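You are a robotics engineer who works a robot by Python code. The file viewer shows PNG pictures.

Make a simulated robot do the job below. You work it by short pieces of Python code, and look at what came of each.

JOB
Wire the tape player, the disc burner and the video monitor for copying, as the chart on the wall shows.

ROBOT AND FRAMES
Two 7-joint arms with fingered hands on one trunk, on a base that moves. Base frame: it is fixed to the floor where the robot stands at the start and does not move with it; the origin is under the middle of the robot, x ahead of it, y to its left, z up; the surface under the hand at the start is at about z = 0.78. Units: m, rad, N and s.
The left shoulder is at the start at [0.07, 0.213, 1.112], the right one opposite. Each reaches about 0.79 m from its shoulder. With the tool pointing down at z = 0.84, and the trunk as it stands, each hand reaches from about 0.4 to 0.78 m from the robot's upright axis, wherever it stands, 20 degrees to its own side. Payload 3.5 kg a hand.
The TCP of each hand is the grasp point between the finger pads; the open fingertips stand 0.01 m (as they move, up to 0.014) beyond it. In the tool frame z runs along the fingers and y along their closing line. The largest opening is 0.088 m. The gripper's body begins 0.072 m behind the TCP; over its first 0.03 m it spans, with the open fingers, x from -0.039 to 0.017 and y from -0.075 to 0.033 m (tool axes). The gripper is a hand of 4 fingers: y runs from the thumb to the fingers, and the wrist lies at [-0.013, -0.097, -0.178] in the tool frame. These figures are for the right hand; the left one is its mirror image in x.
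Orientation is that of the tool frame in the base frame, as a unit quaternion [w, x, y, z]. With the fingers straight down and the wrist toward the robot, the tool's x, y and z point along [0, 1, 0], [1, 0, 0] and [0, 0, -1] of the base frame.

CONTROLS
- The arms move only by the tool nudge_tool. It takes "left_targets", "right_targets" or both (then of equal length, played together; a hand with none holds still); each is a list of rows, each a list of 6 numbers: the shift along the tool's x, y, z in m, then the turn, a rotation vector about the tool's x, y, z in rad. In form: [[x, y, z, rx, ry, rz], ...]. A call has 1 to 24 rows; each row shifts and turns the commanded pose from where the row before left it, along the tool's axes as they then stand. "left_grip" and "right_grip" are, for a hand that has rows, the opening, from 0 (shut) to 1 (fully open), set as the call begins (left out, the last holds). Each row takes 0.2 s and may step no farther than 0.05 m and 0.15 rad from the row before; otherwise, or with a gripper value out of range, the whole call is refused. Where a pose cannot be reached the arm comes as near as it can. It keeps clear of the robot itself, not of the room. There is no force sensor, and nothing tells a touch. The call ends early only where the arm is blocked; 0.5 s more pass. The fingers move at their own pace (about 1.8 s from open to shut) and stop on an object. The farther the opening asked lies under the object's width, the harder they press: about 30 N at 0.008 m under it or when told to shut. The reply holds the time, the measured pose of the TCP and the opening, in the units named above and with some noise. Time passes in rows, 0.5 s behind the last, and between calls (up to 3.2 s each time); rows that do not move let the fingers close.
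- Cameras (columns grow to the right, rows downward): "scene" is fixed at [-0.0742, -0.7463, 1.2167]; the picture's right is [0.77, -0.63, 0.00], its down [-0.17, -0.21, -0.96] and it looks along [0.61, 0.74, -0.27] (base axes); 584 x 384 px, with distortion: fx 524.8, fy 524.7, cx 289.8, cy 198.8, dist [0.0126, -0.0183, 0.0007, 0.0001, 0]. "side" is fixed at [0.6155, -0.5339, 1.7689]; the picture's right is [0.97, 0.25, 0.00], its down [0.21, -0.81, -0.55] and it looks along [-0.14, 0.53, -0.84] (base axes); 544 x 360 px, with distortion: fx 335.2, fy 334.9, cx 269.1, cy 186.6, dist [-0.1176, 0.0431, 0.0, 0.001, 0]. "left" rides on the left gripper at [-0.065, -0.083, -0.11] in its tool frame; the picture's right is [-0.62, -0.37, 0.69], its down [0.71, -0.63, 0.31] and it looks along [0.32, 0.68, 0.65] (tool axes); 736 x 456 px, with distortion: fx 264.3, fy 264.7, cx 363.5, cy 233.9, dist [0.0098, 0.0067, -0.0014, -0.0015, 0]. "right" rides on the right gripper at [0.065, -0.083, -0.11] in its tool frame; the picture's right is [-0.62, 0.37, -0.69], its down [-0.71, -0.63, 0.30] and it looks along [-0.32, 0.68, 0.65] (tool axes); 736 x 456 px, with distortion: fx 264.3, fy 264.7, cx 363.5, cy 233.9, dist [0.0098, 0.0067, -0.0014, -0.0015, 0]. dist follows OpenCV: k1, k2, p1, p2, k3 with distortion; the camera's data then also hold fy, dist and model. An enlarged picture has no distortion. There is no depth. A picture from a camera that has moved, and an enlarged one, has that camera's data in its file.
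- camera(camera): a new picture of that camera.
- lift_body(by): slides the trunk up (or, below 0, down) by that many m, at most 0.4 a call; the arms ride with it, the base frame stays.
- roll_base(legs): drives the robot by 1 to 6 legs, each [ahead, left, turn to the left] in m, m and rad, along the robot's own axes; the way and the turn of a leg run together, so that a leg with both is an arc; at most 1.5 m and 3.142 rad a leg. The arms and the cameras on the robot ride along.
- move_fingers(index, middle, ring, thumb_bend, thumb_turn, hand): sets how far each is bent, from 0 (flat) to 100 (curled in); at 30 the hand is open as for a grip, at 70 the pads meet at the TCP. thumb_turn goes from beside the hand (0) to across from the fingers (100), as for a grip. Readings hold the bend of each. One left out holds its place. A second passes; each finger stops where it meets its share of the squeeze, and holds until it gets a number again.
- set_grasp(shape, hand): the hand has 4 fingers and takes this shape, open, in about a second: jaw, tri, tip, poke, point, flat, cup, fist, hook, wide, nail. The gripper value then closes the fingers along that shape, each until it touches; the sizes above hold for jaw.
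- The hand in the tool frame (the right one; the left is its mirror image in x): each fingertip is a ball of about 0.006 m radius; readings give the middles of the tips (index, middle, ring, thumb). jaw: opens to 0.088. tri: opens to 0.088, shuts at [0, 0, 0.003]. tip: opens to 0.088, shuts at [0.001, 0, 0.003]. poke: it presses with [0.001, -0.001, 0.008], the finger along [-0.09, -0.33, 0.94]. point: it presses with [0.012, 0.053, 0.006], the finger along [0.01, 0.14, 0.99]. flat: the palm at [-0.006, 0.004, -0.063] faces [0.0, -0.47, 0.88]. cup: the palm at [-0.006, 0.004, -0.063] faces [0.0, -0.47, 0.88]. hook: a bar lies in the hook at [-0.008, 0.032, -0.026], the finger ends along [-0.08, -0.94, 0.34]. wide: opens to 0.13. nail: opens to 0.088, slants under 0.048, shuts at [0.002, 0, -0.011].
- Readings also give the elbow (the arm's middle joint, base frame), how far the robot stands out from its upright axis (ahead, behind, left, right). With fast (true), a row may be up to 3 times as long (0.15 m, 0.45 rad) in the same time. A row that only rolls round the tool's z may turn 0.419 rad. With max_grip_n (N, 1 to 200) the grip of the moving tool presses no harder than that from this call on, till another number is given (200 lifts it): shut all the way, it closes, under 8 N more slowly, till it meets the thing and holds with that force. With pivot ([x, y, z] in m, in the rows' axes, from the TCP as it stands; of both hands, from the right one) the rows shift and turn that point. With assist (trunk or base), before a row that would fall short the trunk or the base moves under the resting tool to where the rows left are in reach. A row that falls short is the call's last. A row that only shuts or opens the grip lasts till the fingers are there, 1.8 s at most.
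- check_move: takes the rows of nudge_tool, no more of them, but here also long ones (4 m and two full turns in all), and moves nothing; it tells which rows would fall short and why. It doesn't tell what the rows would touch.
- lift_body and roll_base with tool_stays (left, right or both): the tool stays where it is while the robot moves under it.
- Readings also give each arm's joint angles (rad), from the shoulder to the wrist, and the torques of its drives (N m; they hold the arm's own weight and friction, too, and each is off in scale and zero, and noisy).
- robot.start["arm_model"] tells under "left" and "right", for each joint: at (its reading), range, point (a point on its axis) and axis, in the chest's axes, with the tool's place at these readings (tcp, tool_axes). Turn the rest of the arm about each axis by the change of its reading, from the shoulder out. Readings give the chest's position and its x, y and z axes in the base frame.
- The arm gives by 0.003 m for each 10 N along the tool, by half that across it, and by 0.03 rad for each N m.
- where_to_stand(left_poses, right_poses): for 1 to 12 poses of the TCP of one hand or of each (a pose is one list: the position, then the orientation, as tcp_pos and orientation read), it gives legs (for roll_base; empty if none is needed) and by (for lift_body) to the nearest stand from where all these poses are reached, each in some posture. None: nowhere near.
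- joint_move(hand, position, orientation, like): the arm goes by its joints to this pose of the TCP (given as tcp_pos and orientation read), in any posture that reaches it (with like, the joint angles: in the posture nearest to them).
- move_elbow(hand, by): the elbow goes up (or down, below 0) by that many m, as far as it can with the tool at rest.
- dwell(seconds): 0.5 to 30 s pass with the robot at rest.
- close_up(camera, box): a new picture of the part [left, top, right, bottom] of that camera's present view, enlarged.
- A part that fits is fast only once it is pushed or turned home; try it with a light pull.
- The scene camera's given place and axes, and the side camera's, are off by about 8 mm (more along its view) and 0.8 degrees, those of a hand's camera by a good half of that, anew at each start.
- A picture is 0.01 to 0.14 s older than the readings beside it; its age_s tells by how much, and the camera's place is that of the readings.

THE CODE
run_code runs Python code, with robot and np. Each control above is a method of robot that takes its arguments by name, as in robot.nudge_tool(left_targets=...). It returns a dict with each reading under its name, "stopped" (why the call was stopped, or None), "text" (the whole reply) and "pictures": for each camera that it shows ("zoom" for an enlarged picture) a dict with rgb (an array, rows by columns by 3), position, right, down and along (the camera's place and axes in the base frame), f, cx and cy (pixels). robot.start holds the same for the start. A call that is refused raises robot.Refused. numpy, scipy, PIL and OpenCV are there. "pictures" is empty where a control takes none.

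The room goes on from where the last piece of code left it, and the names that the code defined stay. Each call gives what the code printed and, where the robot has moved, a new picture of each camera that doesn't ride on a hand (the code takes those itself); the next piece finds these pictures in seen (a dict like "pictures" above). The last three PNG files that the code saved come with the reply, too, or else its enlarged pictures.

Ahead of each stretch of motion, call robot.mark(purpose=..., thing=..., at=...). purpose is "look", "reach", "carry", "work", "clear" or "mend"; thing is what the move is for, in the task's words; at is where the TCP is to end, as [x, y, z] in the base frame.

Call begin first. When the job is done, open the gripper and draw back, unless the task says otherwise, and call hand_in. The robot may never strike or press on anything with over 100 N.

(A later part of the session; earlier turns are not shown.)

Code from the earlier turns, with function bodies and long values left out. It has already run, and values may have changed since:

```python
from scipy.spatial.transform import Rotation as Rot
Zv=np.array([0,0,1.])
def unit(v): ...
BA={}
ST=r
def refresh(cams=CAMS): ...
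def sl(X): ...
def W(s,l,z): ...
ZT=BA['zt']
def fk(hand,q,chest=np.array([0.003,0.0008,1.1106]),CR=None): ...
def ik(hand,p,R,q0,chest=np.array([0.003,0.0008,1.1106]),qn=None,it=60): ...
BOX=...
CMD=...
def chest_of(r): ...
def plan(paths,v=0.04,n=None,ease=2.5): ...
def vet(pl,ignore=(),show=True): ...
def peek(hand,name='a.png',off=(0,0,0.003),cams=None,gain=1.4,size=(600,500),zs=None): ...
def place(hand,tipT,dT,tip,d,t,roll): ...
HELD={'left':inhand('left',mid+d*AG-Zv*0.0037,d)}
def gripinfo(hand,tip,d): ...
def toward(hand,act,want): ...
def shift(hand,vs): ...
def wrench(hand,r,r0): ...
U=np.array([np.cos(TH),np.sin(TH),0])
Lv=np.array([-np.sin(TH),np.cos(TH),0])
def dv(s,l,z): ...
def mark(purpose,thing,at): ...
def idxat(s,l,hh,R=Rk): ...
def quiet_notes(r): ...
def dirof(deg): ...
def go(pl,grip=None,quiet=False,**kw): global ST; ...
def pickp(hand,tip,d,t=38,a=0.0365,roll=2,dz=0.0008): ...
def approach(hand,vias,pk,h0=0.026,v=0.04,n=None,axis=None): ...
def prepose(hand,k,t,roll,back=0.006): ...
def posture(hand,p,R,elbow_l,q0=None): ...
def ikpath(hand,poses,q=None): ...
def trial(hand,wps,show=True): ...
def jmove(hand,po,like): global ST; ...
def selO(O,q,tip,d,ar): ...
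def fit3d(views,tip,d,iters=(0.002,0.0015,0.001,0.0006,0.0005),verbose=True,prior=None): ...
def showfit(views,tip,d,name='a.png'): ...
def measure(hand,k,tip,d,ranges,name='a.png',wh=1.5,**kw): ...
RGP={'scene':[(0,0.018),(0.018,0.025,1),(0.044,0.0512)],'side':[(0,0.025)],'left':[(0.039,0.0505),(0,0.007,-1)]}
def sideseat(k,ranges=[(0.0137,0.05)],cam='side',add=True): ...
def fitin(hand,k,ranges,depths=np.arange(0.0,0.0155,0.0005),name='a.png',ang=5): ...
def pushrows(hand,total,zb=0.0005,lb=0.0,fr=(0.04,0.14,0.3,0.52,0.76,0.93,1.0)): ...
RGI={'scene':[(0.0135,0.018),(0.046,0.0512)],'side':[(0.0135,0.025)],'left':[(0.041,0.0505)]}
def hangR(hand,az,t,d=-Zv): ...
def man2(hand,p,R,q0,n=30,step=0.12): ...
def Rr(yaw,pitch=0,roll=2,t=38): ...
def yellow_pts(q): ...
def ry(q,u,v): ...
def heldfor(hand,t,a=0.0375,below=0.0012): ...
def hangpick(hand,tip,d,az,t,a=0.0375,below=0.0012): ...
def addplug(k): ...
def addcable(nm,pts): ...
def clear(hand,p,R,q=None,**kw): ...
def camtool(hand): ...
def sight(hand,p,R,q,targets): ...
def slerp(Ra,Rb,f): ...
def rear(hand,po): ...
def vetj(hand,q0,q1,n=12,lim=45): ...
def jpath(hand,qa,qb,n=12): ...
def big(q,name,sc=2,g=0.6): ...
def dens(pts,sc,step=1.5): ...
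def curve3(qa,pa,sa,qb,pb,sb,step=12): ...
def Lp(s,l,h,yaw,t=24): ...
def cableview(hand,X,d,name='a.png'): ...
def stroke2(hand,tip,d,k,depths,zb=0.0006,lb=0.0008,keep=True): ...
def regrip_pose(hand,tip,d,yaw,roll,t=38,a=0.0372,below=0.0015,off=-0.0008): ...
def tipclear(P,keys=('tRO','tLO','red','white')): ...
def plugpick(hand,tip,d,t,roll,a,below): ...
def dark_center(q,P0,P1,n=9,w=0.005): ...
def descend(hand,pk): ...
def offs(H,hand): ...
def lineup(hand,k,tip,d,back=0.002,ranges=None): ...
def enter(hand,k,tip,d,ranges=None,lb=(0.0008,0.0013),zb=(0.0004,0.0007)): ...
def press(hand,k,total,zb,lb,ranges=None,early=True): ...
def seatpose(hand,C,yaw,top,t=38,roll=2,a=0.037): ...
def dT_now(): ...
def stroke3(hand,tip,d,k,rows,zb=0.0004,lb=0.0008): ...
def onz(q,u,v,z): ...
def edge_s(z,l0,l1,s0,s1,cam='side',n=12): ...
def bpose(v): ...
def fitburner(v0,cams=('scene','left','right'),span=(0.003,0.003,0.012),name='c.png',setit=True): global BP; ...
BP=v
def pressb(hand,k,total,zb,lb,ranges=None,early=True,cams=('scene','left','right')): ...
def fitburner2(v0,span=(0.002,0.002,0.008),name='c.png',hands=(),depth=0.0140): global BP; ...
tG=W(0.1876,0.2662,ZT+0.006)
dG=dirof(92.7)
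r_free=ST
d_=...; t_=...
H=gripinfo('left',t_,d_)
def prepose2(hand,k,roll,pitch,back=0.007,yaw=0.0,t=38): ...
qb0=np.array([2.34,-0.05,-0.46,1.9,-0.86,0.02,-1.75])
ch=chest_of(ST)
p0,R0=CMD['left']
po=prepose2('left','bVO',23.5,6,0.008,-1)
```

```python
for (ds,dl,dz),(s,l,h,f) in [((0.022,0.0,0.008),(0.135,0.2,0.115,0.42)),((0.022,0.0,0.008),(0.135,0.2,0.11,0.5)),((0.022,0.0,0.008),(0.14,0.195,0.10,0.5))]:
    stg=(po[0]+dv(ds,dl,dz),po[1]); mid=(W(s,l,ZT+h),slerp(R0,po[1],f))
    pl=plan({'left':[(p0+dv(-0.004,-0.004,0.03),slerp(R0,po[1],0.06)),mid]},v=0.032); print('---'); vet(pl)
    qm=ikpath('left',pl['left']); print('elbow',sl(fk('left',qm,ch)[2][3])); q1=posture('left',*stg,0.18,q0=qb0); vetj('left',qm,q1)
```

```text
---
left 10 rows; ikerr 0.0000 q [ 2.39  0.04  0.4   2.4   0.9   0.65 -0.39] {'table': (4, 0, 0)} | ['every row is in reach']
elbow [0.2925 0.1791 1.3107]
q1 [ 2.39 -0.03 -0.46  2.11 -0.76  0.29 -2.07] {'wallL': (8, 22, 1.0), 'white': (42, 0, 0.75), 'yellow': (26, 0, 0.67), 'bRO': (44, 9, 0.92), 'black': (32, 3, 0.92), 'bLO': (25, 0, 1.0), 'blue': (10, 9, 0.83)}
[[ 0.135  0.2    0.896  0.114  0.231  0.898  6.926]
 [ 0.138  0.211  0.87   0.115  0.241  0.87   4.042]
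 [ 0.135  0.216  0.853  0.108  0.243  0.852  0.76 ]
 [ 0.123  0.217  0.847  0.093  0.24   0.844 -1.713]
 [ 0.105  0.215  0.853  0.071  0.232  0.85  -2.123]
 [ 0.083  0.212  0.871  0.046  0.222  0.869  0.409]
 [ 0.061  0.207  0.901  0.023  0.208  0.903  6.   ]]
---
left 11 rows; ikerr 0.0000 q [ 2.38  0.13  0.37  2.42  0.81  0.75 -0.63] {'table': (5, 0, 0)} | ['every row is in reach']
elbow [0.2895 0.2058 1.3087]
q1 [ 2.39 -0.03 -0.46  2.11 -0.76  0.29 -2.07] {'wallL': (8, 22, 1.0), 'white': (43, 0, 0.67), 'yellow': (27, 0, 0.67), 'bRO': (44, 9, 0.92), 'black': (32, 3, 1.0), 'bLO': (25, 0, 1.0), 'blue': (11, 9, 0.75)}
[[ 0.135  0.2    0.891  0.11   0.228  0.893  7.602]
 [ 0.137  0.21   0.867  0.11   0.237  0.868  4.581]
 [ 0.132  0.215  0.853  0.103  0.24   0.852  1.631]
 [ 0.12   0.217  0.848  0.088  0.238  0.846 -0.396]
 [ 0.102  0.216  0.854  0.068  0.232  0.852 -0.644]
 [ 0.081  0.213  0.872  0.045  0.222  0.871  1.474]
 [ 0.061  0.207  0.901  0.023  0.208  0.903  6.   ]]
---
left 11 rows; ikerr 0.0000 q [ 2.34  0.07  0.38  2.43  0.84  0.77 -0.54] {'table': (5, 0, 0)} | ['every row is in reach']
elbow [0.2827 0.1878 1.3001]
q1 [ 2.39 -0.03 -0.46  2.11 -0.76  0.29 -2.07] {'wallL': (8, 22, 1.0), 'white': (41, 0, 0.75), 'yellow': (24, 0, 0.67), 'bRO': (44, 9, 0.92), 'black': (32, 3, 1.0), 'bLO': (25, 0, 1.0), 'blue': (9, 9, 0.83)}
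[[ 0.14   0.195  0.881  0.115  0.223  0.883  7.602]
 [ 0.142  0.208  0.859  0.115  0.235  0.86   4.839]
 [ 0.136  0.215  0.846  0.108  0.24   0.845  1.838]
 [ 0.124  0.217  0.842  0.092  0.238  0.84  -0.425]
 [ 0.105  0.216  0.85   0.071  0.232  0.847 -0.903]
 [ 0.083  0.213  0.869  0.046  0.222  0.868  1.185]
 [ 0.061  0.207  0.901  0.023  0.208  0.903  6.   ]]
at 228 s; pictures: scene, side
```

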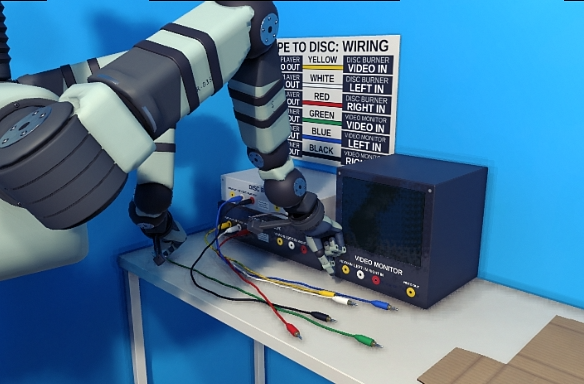

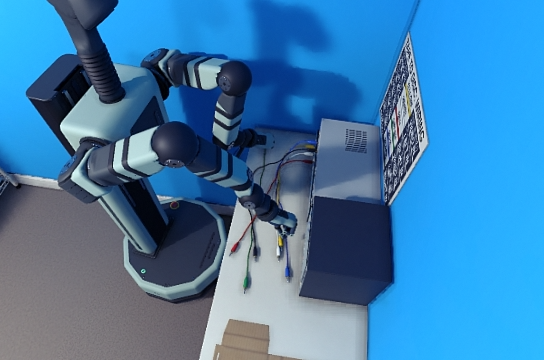

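```python
po=prepose2('left','bVO',24,6,0.008,-1)
mid=(W(0.135,0.197,ZT+0.105),slerp(R0,po[1],0.5))
CMDs=CMD['left']; CMD['left']=[p0+Zv*0.005,R0]
pl=plan({'left':[(p0+dv(-0.004,-0.004,0.033),slerp(R0,po[1],0.06)),mid]},v=0.032); CMD['left']=CMDs
pl['left']=[(p0+Zv*0.003,R0),(p0+Zv*0.0042,R0),(p0+Zv*0.005,R0)]+pl['left']; vet(pl)
mark('carry','green cable plug to disc burner VIDEO OUT',po[0])
go(pl,grip={'left':0.0},max_grip_n=14)
refresh()
p,R=camtool('left'); t_,d_=p+R@HELD['left'][0],R@HELD['left'][1]
t_,d_=measure('left',None,t_,d_,{'scene':[(0,0.024),(0.043,0.0515)],'left':[(0.037,0.0505),(0,0.004)]},'b.png',iters=(0.003,0.002,0.0015,0.001,0.0006,0.0005)); H=gripinfo('left',t_,d_); print(offs(H,'left'),np.degrees(np.arcsin(d_[2])))
peek('left','a.png')
```

```text
left 14 rows; ikerr 0.0001 q [ 2.36  0.1   0.37  2.41  0.82  0.75 -0.6 ] {'table': (0, 0, 0)} | ['every row is in reach']
left slz [0.1333 0.1976 0.8857] dev mm [-1.7  0.6 -0.1] rot [-0.001 -0.002  0.   ] gap 0.0069 idx [-0.001   0.0102  0.0042] th [ 0.     -0.0099  0.0019] 
   q [2.375, 0.094, 0.386, 2.429, 0.84, 0.747, -0.567] elbow [0.287 0.196 1.306] tq [11.34, 0.3, -0.05, -0.02, 0.42, 0.47, -0.03]
clock 231.2 chest [0.003, 0.0002, 1.1115] stopped None
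state fix left ['bVI', 'bLI', 'bRI', 'tVI', 'tLI', 'tRI'] [-0.9  0.3  0.9 -2.1  0.3 -0.7] res [-0.4  1.2  0.2  0.8  0.2 -0.1 -0.4 -0.1  0.  -0.5  0.1 -0.8]
fit [('scene', 156, 203, 0.17), ('left', 106, 126, 0.07)] sd [0.06 0.05 0.04 0.04 0.04]
in hand [27.2633 -0.0742 26.5094] [ 0.7724 -0.0023  0.6351]
   index a 36.0 up -0.7 lat -10.2 r 10.2
   thumb a 36.7 up 1.7 lat 9.9 r 10.1
3.161190023480552 8.298655729784233
at 231 s; pictures: scene, side, b.png, a.png
```

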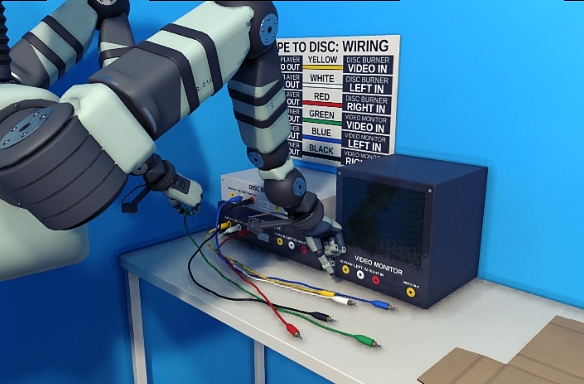

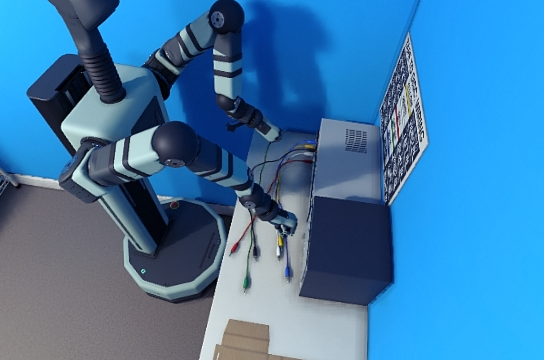

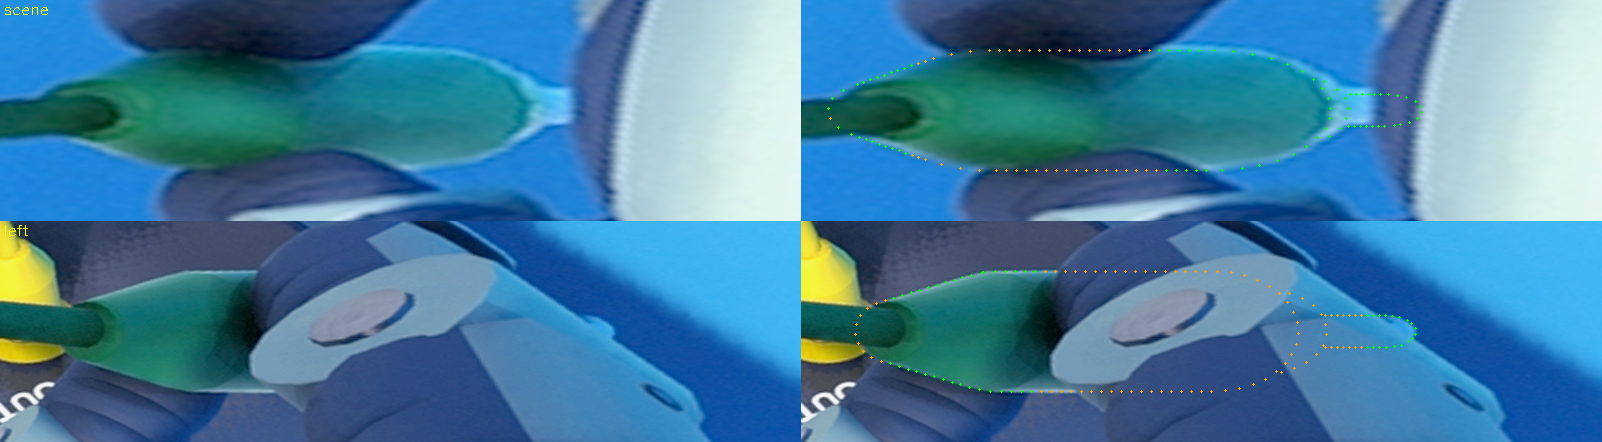

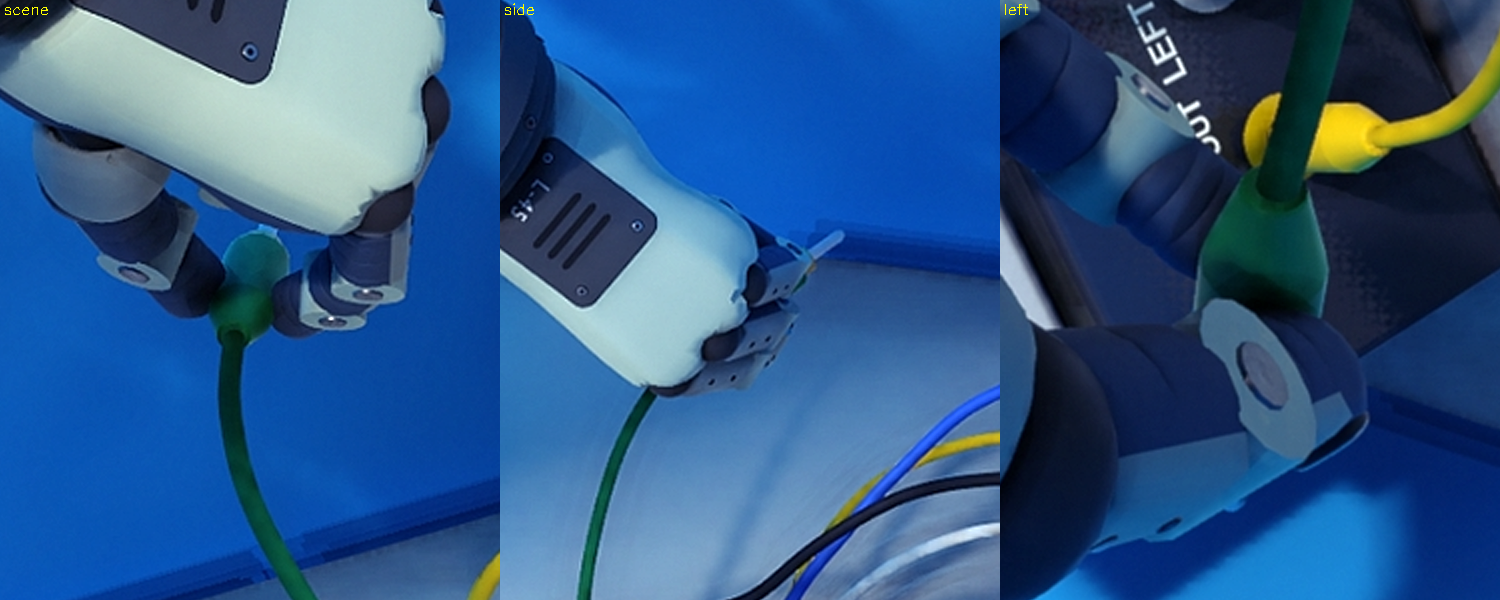

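```python
HELD['left']=(H[0],H[1])
po=prepose2('left','bVO',24.5,6,0.006,-1); stg=(po[0]+dv(0.022,0,0.008),po[1])
qm=np.array(ST['left_joint angles']); q1=posture('left',*stg,0.18,q0=qb0); vetj('left',qm,q1)
jmove('left',stg,q1)
go({'left':[(po[0]+dv(0.015,0,0.006),po[1]),(po[0]+dv(0.005,0,0.0025),po[1]),(po[0]+dv(0.0,0,0.0),po[1])]})
refresh(); S=BA['sock']['bVO']
p,R=camtool('left'); t_,d_=p+R@HELD['left'][0],R@HELD['left'][1]
tip,d=measure('left','bVO',t_,d_,RGP,'a.png',iters=(0.004,0.003,0.002,0.0015,0.001,0.0006,0.0005)); H=gripinfo('left',tip,d); print(offs(H,'left'))
peek('left','b.png')
```

```text
q1 [ 2.41 -0.04 -0.44  2.1  -0.71  0.27 -2.04] {'wallL': (13, 22, 1.0), 'white': (43, 0, 0.67), 'yellow': (27, 0, 0.67), 'bRO': (43, 9, 0.92), 'black': (32, 3, 1.0), 'bLO': (25, 0, 1.0), 'blue': (9, 9, 0.83)}
[[ 0.136  0.197  0.888  0.111  0.225  0.891  8.617]
 [ 0.138  0.209  0.866  0.111  0.236  0.867  5.805]
 [ 0.132  0.215  0.852  0.103  0.24   0.851  2.823]
 [ 0.12   0.217  0.848  0.088  0.238  0.846  0.569]
 [ 0.102  0.216  0.855  0.067  0.232  0.852 -0.017]
 [ 0.08   0.213  0.873  0.043  0.222  0.871  1.752]
 [ 0.059  0.208  0.902  0.021  0.208  0.903  6.   ]]
left slz [0.0597 0.2079 0.9025] dev mm [0.3 0.4 0.8] rot [-0.    -0.002  0.001] gap 0.0068 idx [-0.0002  0.0116  0.004 ] th [-0.0021 -0.0092  0.0028] 
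   q [2.424, -0.024, -0.426, 2.119, -0.693, 0.272, -2.056] elbow [0.301 0.186 1.318] tq [13.58, -1.74, -2.16, -1.25, -0.57, 0.46, 0.02]
clock 233.7 chest [0.0032, 0.0004, 1.1115] stopped None
left slz [0.0361 0.2066 0.8946] dev mm [-1.3 -1.   0.9] rot [-0.003  0.     0.002] gap 0.0064 idx [-0.0002  0.0116  0.004 ] th [-0.0006 -0.0086  0.0021] 
   q [2.37, -0.016, -0.41, 2.021, -0.672, 0.25, -2.007] elbow [0.29  0.186 1.305] tq [13.82, -1.22, -2.31, -1.66, -0.61, 0.44, -0.03]
clock 234.9 chest [0.0035, 0.0003, 1.1115] stopped None
state fix left ['tVI', 'tRI'] [ 0.3  0.1  0.   0.4 -0.2  0.6] res [-0.3  0.1  0.3  0. ]
fit [('scene', 196, 225, 0.14), ('side', 243, 248, 0.18), ('left', 106, 107, 0.06)] sd [0.03 0.03 0.03 0.03 0.03]
tip vs bVO (s,l,z) mm [ 6.25  3.18 -0.38] yaw/pitch deg [4.  6.2]
in hand [26.3891 -1.4106 28.6944] [ 0.7497 -0.0783  0.6571]
   index a 37.2 up 1.0 lat -10.1 r 10.2
   thumb a 37.1 up 2.2 lat 10.1 r 10.4
4.170399914890533
at 235 s; pictures: scene, side, a.png, b.png
```

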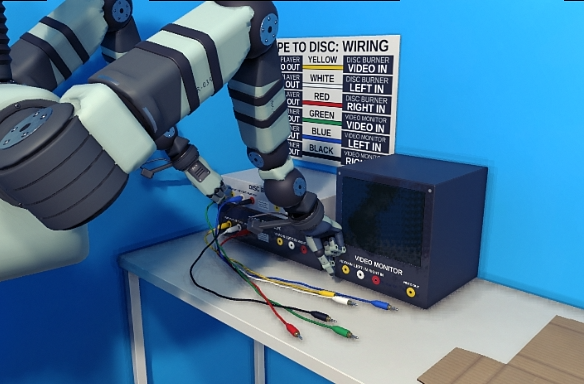

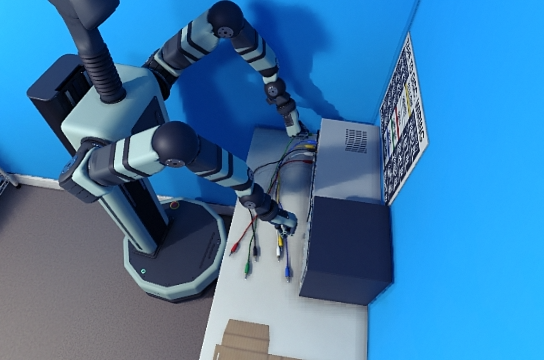

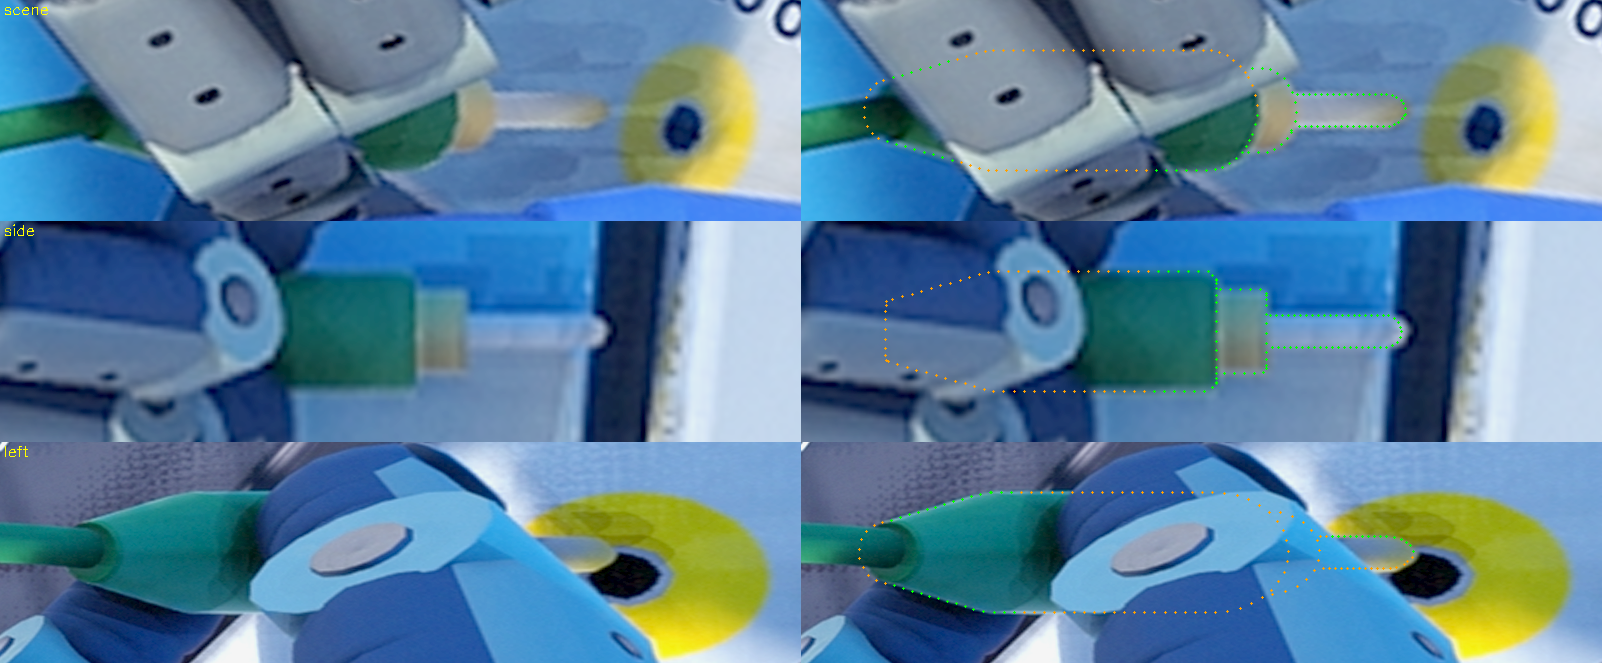

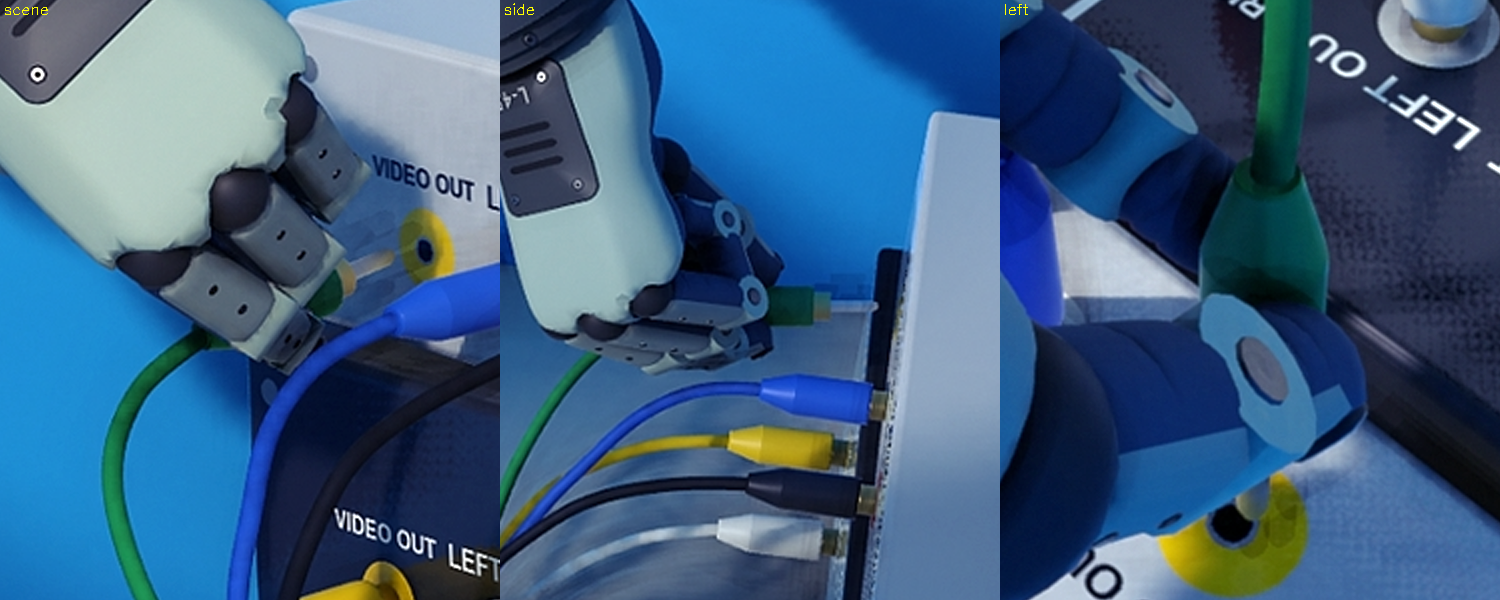

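```python
def pinchto(hand,tip,d,tip1,d1,a=0.037,turn=True,base=None):
    """pose that puts the pinch where the plug (tip1,d1) needs it; the hand only pitches, the fingers give in yaw"""
    p,R=base or CMD[hand]; G=tip-d*a; G1=tip1-d1*a
    dp=np.arcsin(d1[2])-np.arcsin(d[2]); ax=unit(np.cross(d,Zv)); Rd=Rot.from_rotvec(ax*dp*turn).as_matrix()
    return G1+Rd@(p-G),Rd@R
mark('work','green cable plug into disc burner VIDEO OUT',CMD['left'][0]+U*0.02)
r_free=ST; aim=dv(0,-0.0003,0.0003)
rows=[pinchto('left',tip,d,S+U*x+aim+(tip-S-U*((tip-S)@U))*w,d) for x,w in ((-0.0035,0.2),(-0.001,0),(0.001,0),(0.003,0))]
go({'left':rows}); refresh()
tip,d=measure('left','bVO',S+U*0.002,d,{'scene':[(0.005,0.018),(0.018,0.025,1)],'side':[(0.005,0.025)],'left':[(0.039,0.0505)]},'a.png',iters=(0.003,0.002,0.0015,0.001,0.0006)); H=gripinfo('left',tip,d); print(offs(H,'left'))
```

```text
left slz [0.0281 0.2047 0.8948] dev mm [-0.1  0.6  0.4] rot [-0.003  0.     0.002] gap 0.0068 idx [-0.0002  0.0116  0.004 ] th [-0.0008 -0.0083  0.002 ] 
   q [2.36, -0.023, -0.4, 1.983, -0.661, 0.236, -1.977] elbow [0.287 0.184 1.304] tq [13.95, -1.13, -2.97, -2.76, -0.52, 0.57, -0.01]
clock 236.5 chest [0.003, 0.0001, 1.1115] stopped None
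state fix left ['bRI', 'tVI', 'tRI'] [ 0.2  0.1 -0.2  0.   0.8  0.5] res [ 0.3  0.4 -0.1 -0.  -0.1 -0.4]
fit [('scene', 107, 127, 0.15), ('side', 190, 197, 0.13), ('left', 68, 68, 0.09)] sd [0.02 0.08 0.07 0.07 0.06]
tip vs bVO (s,l,z) mm [-2.25  0.32 -0.13] yaw/pitch deg [5.  5.8]
in hand [25.2953 -2.8662 27.8033] [ 0.7394 -0.0928  0.6668]
   index a 36.1 up 0.6 lat -11.2 r 11.2
   thumb a 36.0 up 1.7 lat 8.8 r 9.0
3.6911686918302995
at 236 s; pictures: scene, side, a.png
```

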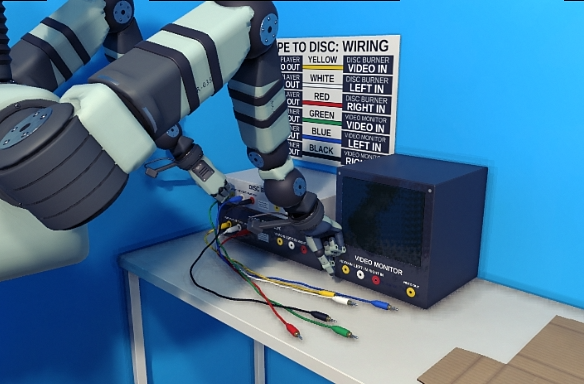

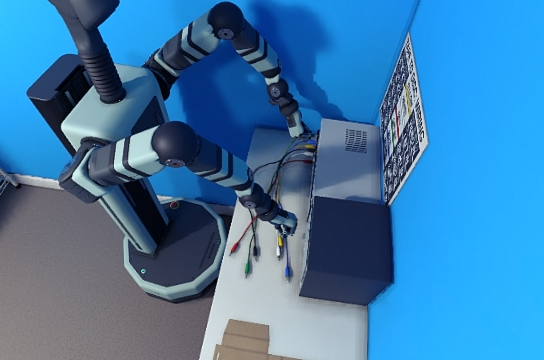

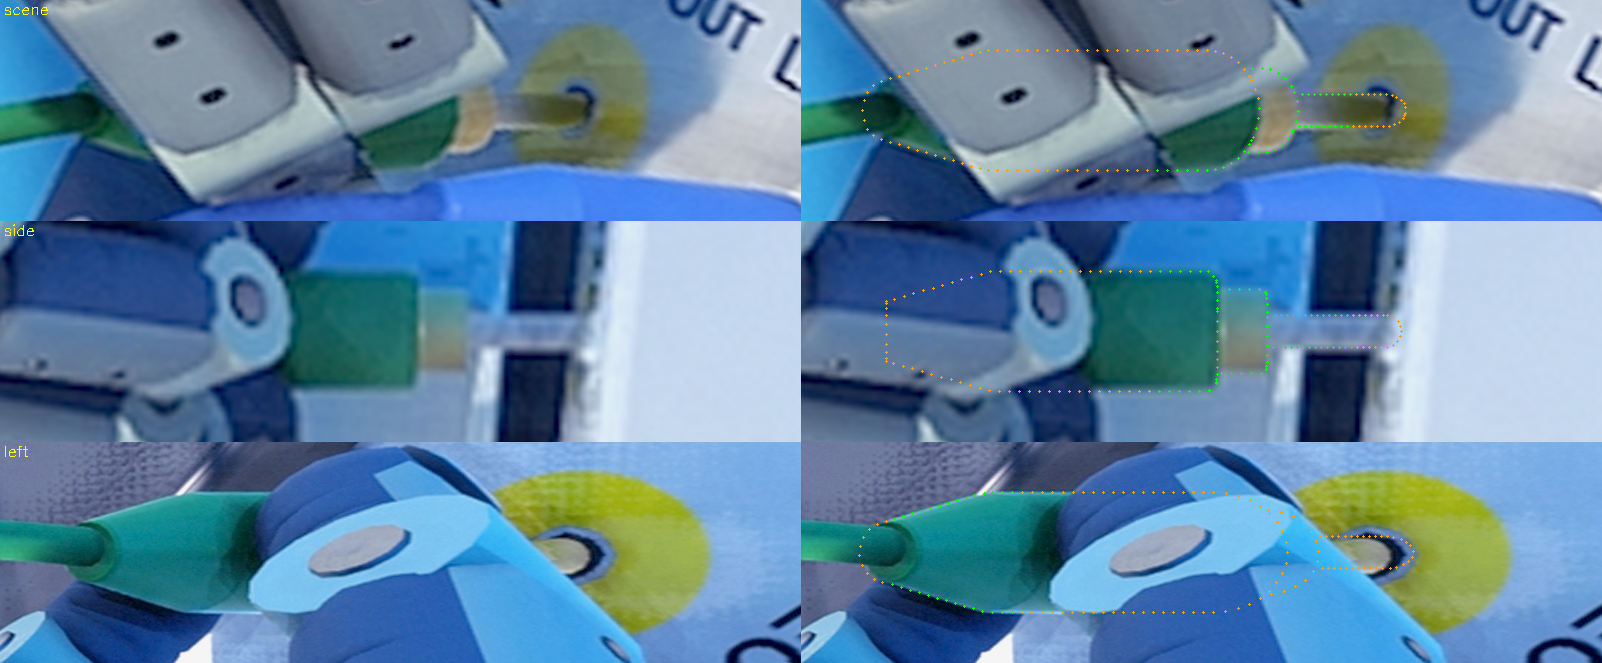

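```python
def dyp(yaw,pitch): return unit(dirof(yaw)+Zv*np.tan(np.radians(pitch)))
rows=[pinchto('left',tip,d,S+U*x,dyp(y,p_)) for x,y,p_ in ((0.004,3,5),(0.0065,0.3,3.5),(0.0088,-1.3,2.5),(0.0098,-1.7,2.2))]
vet({'left':rows})
go({'left':rows}); print(wrench('left',ST,r_free)); refresh()
RGV={'scene':[(0.0135,0.018),(0.018,0.024,1)],'side':[(0.0135,0.028)],'left':[(0.041,0.0505)]}
tip,d=fitin('left','bVO',RGV,ang=7); H=gripinfo('left',tip,d); print(offs(H,'left')); peek('left','b.png')
```

```text
left 4 rows; ikerr 0.0000 q [ 2.34 -0.01 -0.41  1.89 -0.66  0.11 -1.92] {'tape': (20, 0, 2), 'burner': (16, 1, 3), 'wallL': (13, 22, 3), 'bRO': (25, 3, 0), 'black': (23, 3, 0), 'bLO': (1, 2, 0), 'blue': (-4, 3, 0)} | ['every row is in reach']
left slz [0.0233 0.2055 0.8961] dev mm [ 2.6 -2.5 -0.7] rot [ 0.001  0.004 -0.001] gap 0.0065 idx [0.0003 0.0096 0.0038] th [-0.0008 -0.0083  0.002 ] 
   q [2.358, -0.016, -0.407, 1.913, -0.658, 0.117, -1.922] elbow [0.284 0.187 1.302] tq [14.93, -1.64, -2.98, -4.24, -0.16, 1.14, -0.12]
clock 237.7 chest [0.0029, -0.0007, 1.1114] stopped None
[ 4.7 -1.3 -0. ]
bVO depth 7.0 mm yaw 1.0 pitch 2.0 score 3.50
in hand [25.5373 -1.2184 26.4528] [ 0.7596 -0.031   0.6496]
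   index a 34.2 up 0.8 lat -9.8 r 9.8
   thumb a 35.7 up 1.5 lat 8.2 r 8.3
3.5058738280102086
at 238 s; pictures: scene, side, a.png, b.png
```

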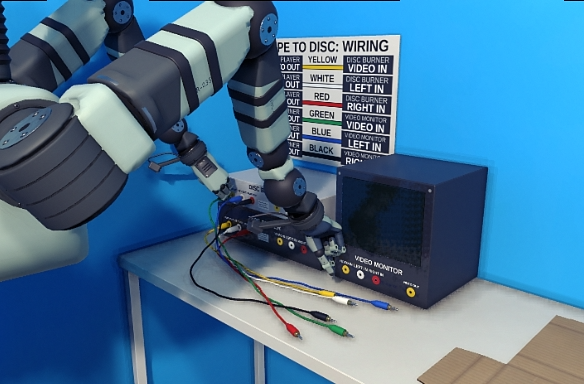

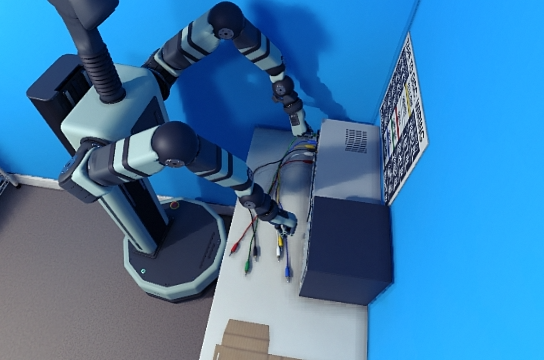

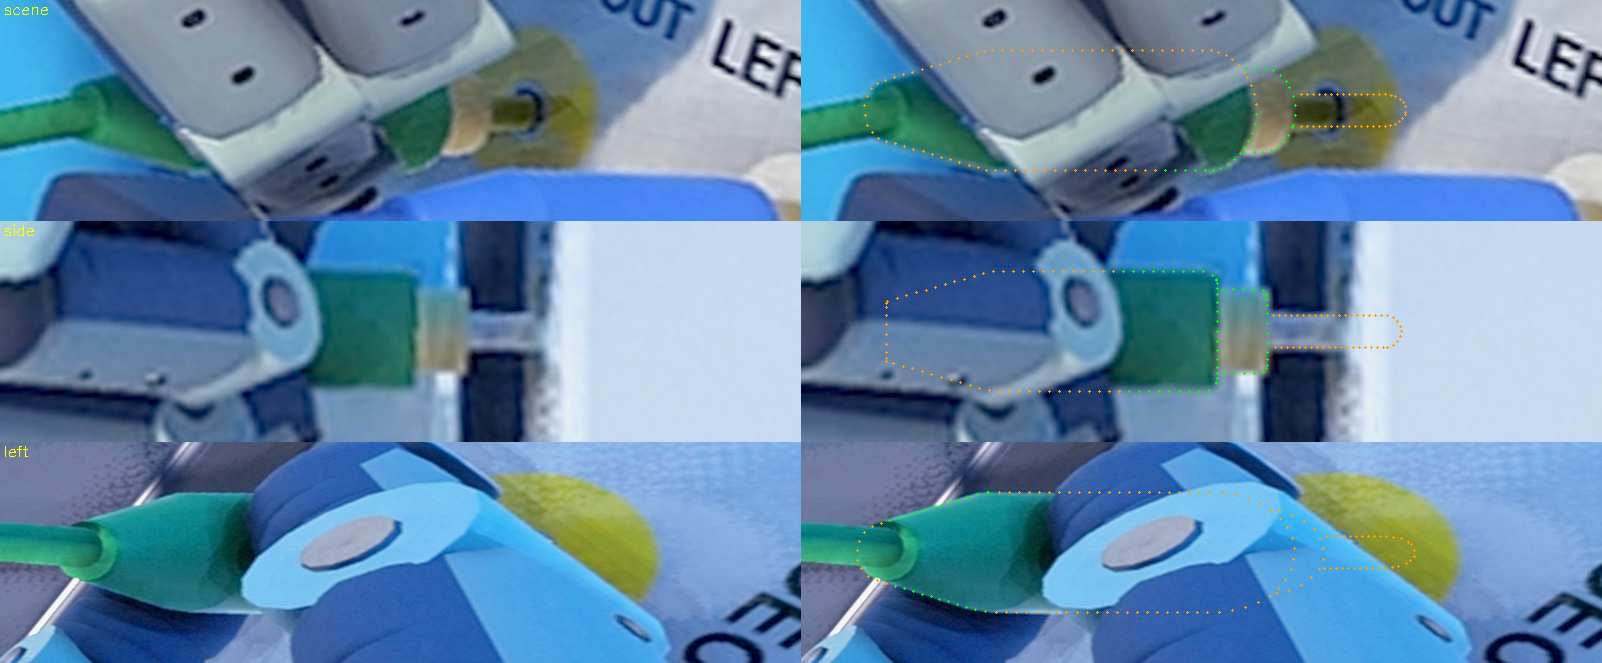

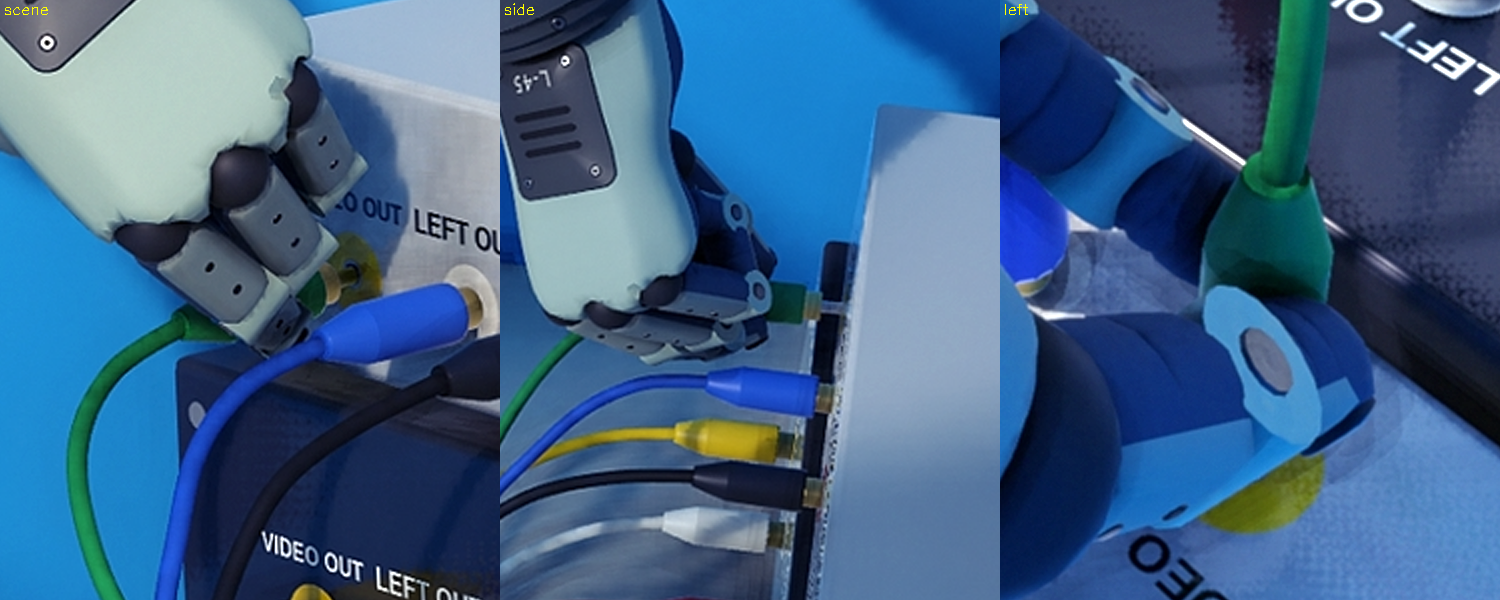

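```python
p0,R0=CMD['left']; upv=unit(np.cross(R0[:,1],U)); upv*=np.sign(upv[2]); print(upv@Lv,upv[2])
b=-upv*0.006-U*0.0028-Lv*0.001
go(shift('left',[b*0.05-U*0.0005,b*0.35-U*0.0005,b*0.75,b]),grip={'left':0.0},max_grip_n=3.2); print(wrench('left',ST,r_free)); refresh()
tip,d=fitin('left','bVO',RGV,ang=9); H=gripinfo('left',tip,d); print(offs(H,'left'))
```

```text
-0.40850319967096094 0.9127568875985473
left slz [0.0239 0.2067 0.8931] dev mm [ 0.5 -2.8  1.7] rot [ 0.002 -0.006  0.002] gap 0.009 idx [-0.0011  0.0096  0.003 ] th [-0.0006 -0.01    0.0025] 
   q [2.347, -0.01, -0.408, 1.918, -0.66, 0.136, -1.936] elbow [0.282 0.187 1.296] tq [11.94, -0.84, -2.83, -1.51, 0.01, 0.02, 0.05]
clock 239.0 chest [0.0032, -0.0008, 1.1114] stopped None
[ 0.7 -1.4  4.3]
bVO depth 7.1 mm yaw -2.5 pitch 5.8 score 3.42
in hand [29.3153 -0.0606 23.3918] [0.8082 0.0015 0.5888]
   index a 36.6 up -1.4 lat -9.7 r 9.8
   thumb a 36.5 up -0.7 lat 9.9 r 9.9
1.6441085792657344
at 239 s; pictures: scene, side, a.png
```

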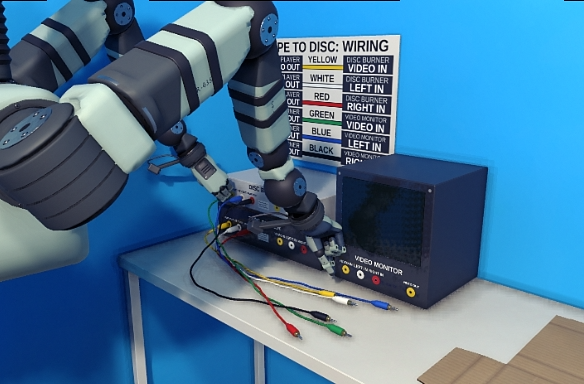

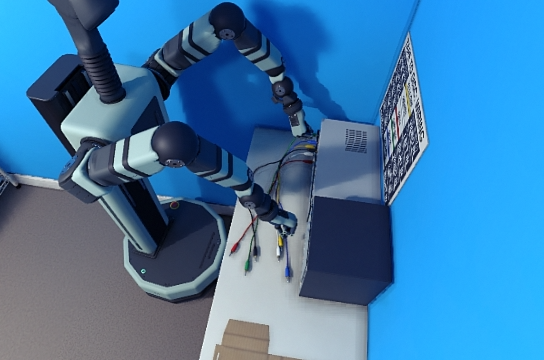

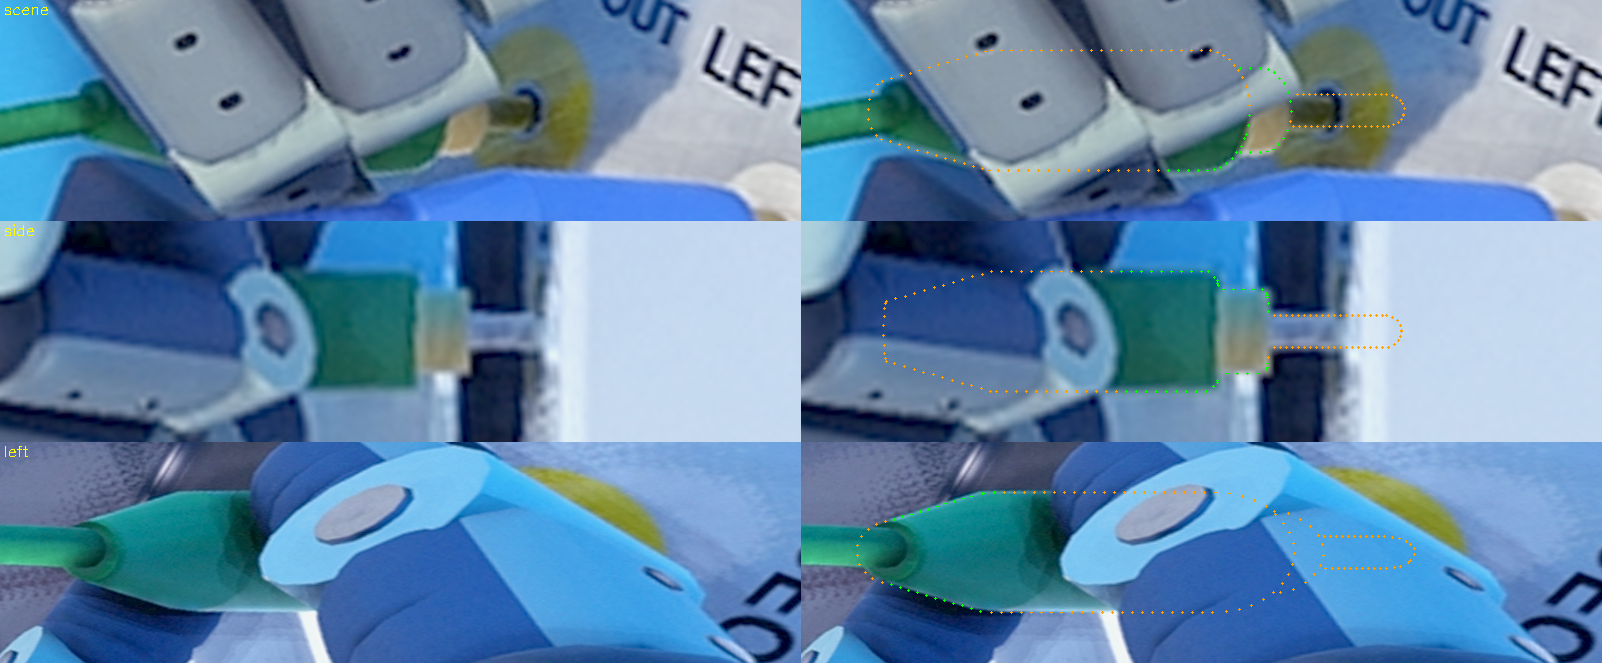

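```python
b=-Lv*0.002+Zv*0.006
go(shift('left',[b*0.15,b*0.5,b*0.85+U*0.001,b+U*0.002]),grip={'left':0.0},max_grip_n=30); print(wrench('left',ST,r_free))
refresh(); tip,d=fitin('left','bVO',RGV,ang=7); H=gripinfo('left',tip,d); print('offset %.1f'%offs(H,'left'))
p,R=CMD['left']
for x in (0,0.012): print({k:c for k,c in clear('left',p+U*x,R,np.array(ST['left_joint angles']),chest=chest_of(ST)).items() if c[0]<30})
```

```text
left slz [0.0233 0.2072 0.8966] dev mm [ 1.8 -0.4 -0.8] rot [-0.    -0.001  0.002] gap 0.0065 idx [-0.0015  0.0098  0.0028] th [-0.001  -0.0088  0.0017] 
   q [2.358, -0.016, -0.407, 1.918, -0.658, 0.122, -1.927] elbow [0.285 0.187 1.302] tq [14.51, -1.23, -2.81, -3.14, -0.44, 0.61, -0.02]
clock 240.3 chest [0.0038, 0.0004, 1.1112] stopped None
[ 1.  -0.8 -1. ]
bVO depth 7.1 mm yaw 0.8 pitch 1.0 score 3.59
in hand [26.0477 -0.6641 25.5904] [ 0.7488 -0.0182  0.6625]
   index a 35.9 up -1.2 lat -9.8 r 9.9
   thumb a 35.9 up -0.0 lat 8.8 r 8.8
offset 1.9
{'tape': (21, 0), 'burner': (17, 1), 'wallL': (14, 22), 'bRO': (26, 3), 'black': (25, 3), 'bLO': (1, 2), 'blue': (-3, 3)}
{'tape': (14, 0), 'burner': (5, 1), 'wallL': (14, 22), 'bRO': (22, 3), 'black': (26, 3), 'bLO': (-7, 3), 'blue': (-3, 3)}
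at 240 s; pictures: scene, side, a.png
```

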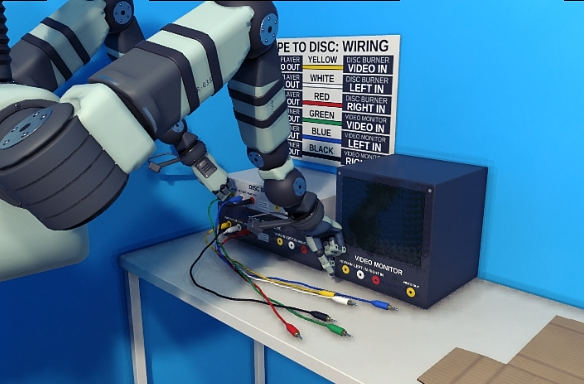

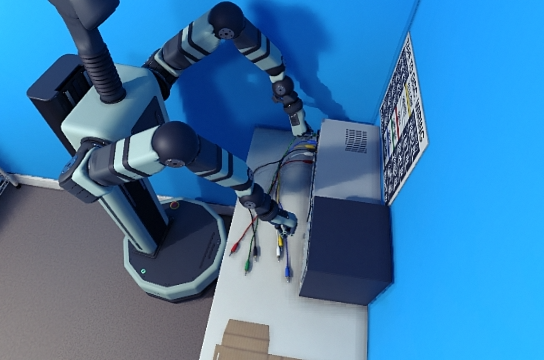

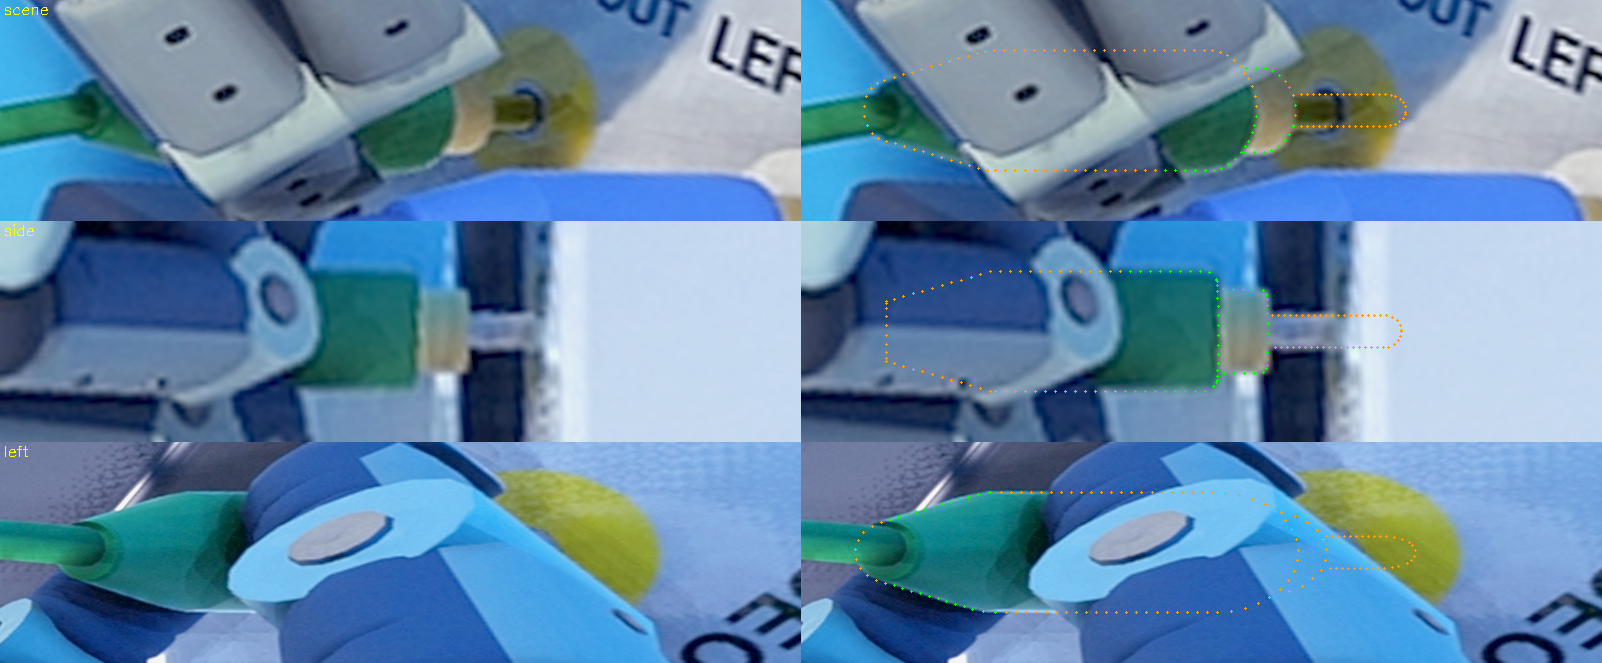

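```python
def pressb(hand,k,total,zb,lb,ranges=None,early=True):
    fr=(0.12,0.42,0.78,1.0) if total>0.006 else (0.15,0.65,1.0)
    fb=[min(1,f*3) if early else f for f in fr]
    go(shift(hand,[U*total*f+(Zv*zb+Lv*lb)*g for f,g in zip(fr,fb)])); print('force',wrench(hand,ST,r_free))
    refresh(); fitburner2(BP,span=(0.003,0.003,0.012))
    tip,d=fitin(hand,k,ranges or RGI,ang=6); H=gripinfo(hand,tip,d); print('offset %.1f'%offs(H,hand)); return tip,d
tip,d=pressb('left','bVO',0.010,0.0007,0.002,RGV)
```

```text
left slz [0.0175 0.2076 0.897 ] dev mm [ 6.  -1.9 -1.1] rot [ 0.001  0.008 -0.   ] gap 0.0063 idx [-0.0004  0.0106  0.0032] th [-0.002  -0.0076  0.002 ] 
   q [2.344, -0.01, -0.405, 1.874, -0.656, 0.091, -1.906] elbow [0.281 0.187 1.298] tq [17.07, -0.85, -3.7, -6.56, 0.19, 2.13, -0.22]
clock 241.6 chest [0.002, -0.0005, 1.1118] stopped None
force [ 8.9 -2.6 -2.6]
burner ds -4.36 dl 1.92 mm turn -1.10 deg
bVO depth 13.1 mm yaw 0.2 pitch 0.0 score 3.43
in hand [25.2504  0.8342 25.5465] [ 0.7453 -0.0087  0.6666]
   index a 34.1 up -0.4 lat -9.5 r 9.5
   thumb a 35.9 up -0.6 lat 8.7 r 8.8
offset 2.2
at 242 s; pictures: scene, side, c.png, a.png
```

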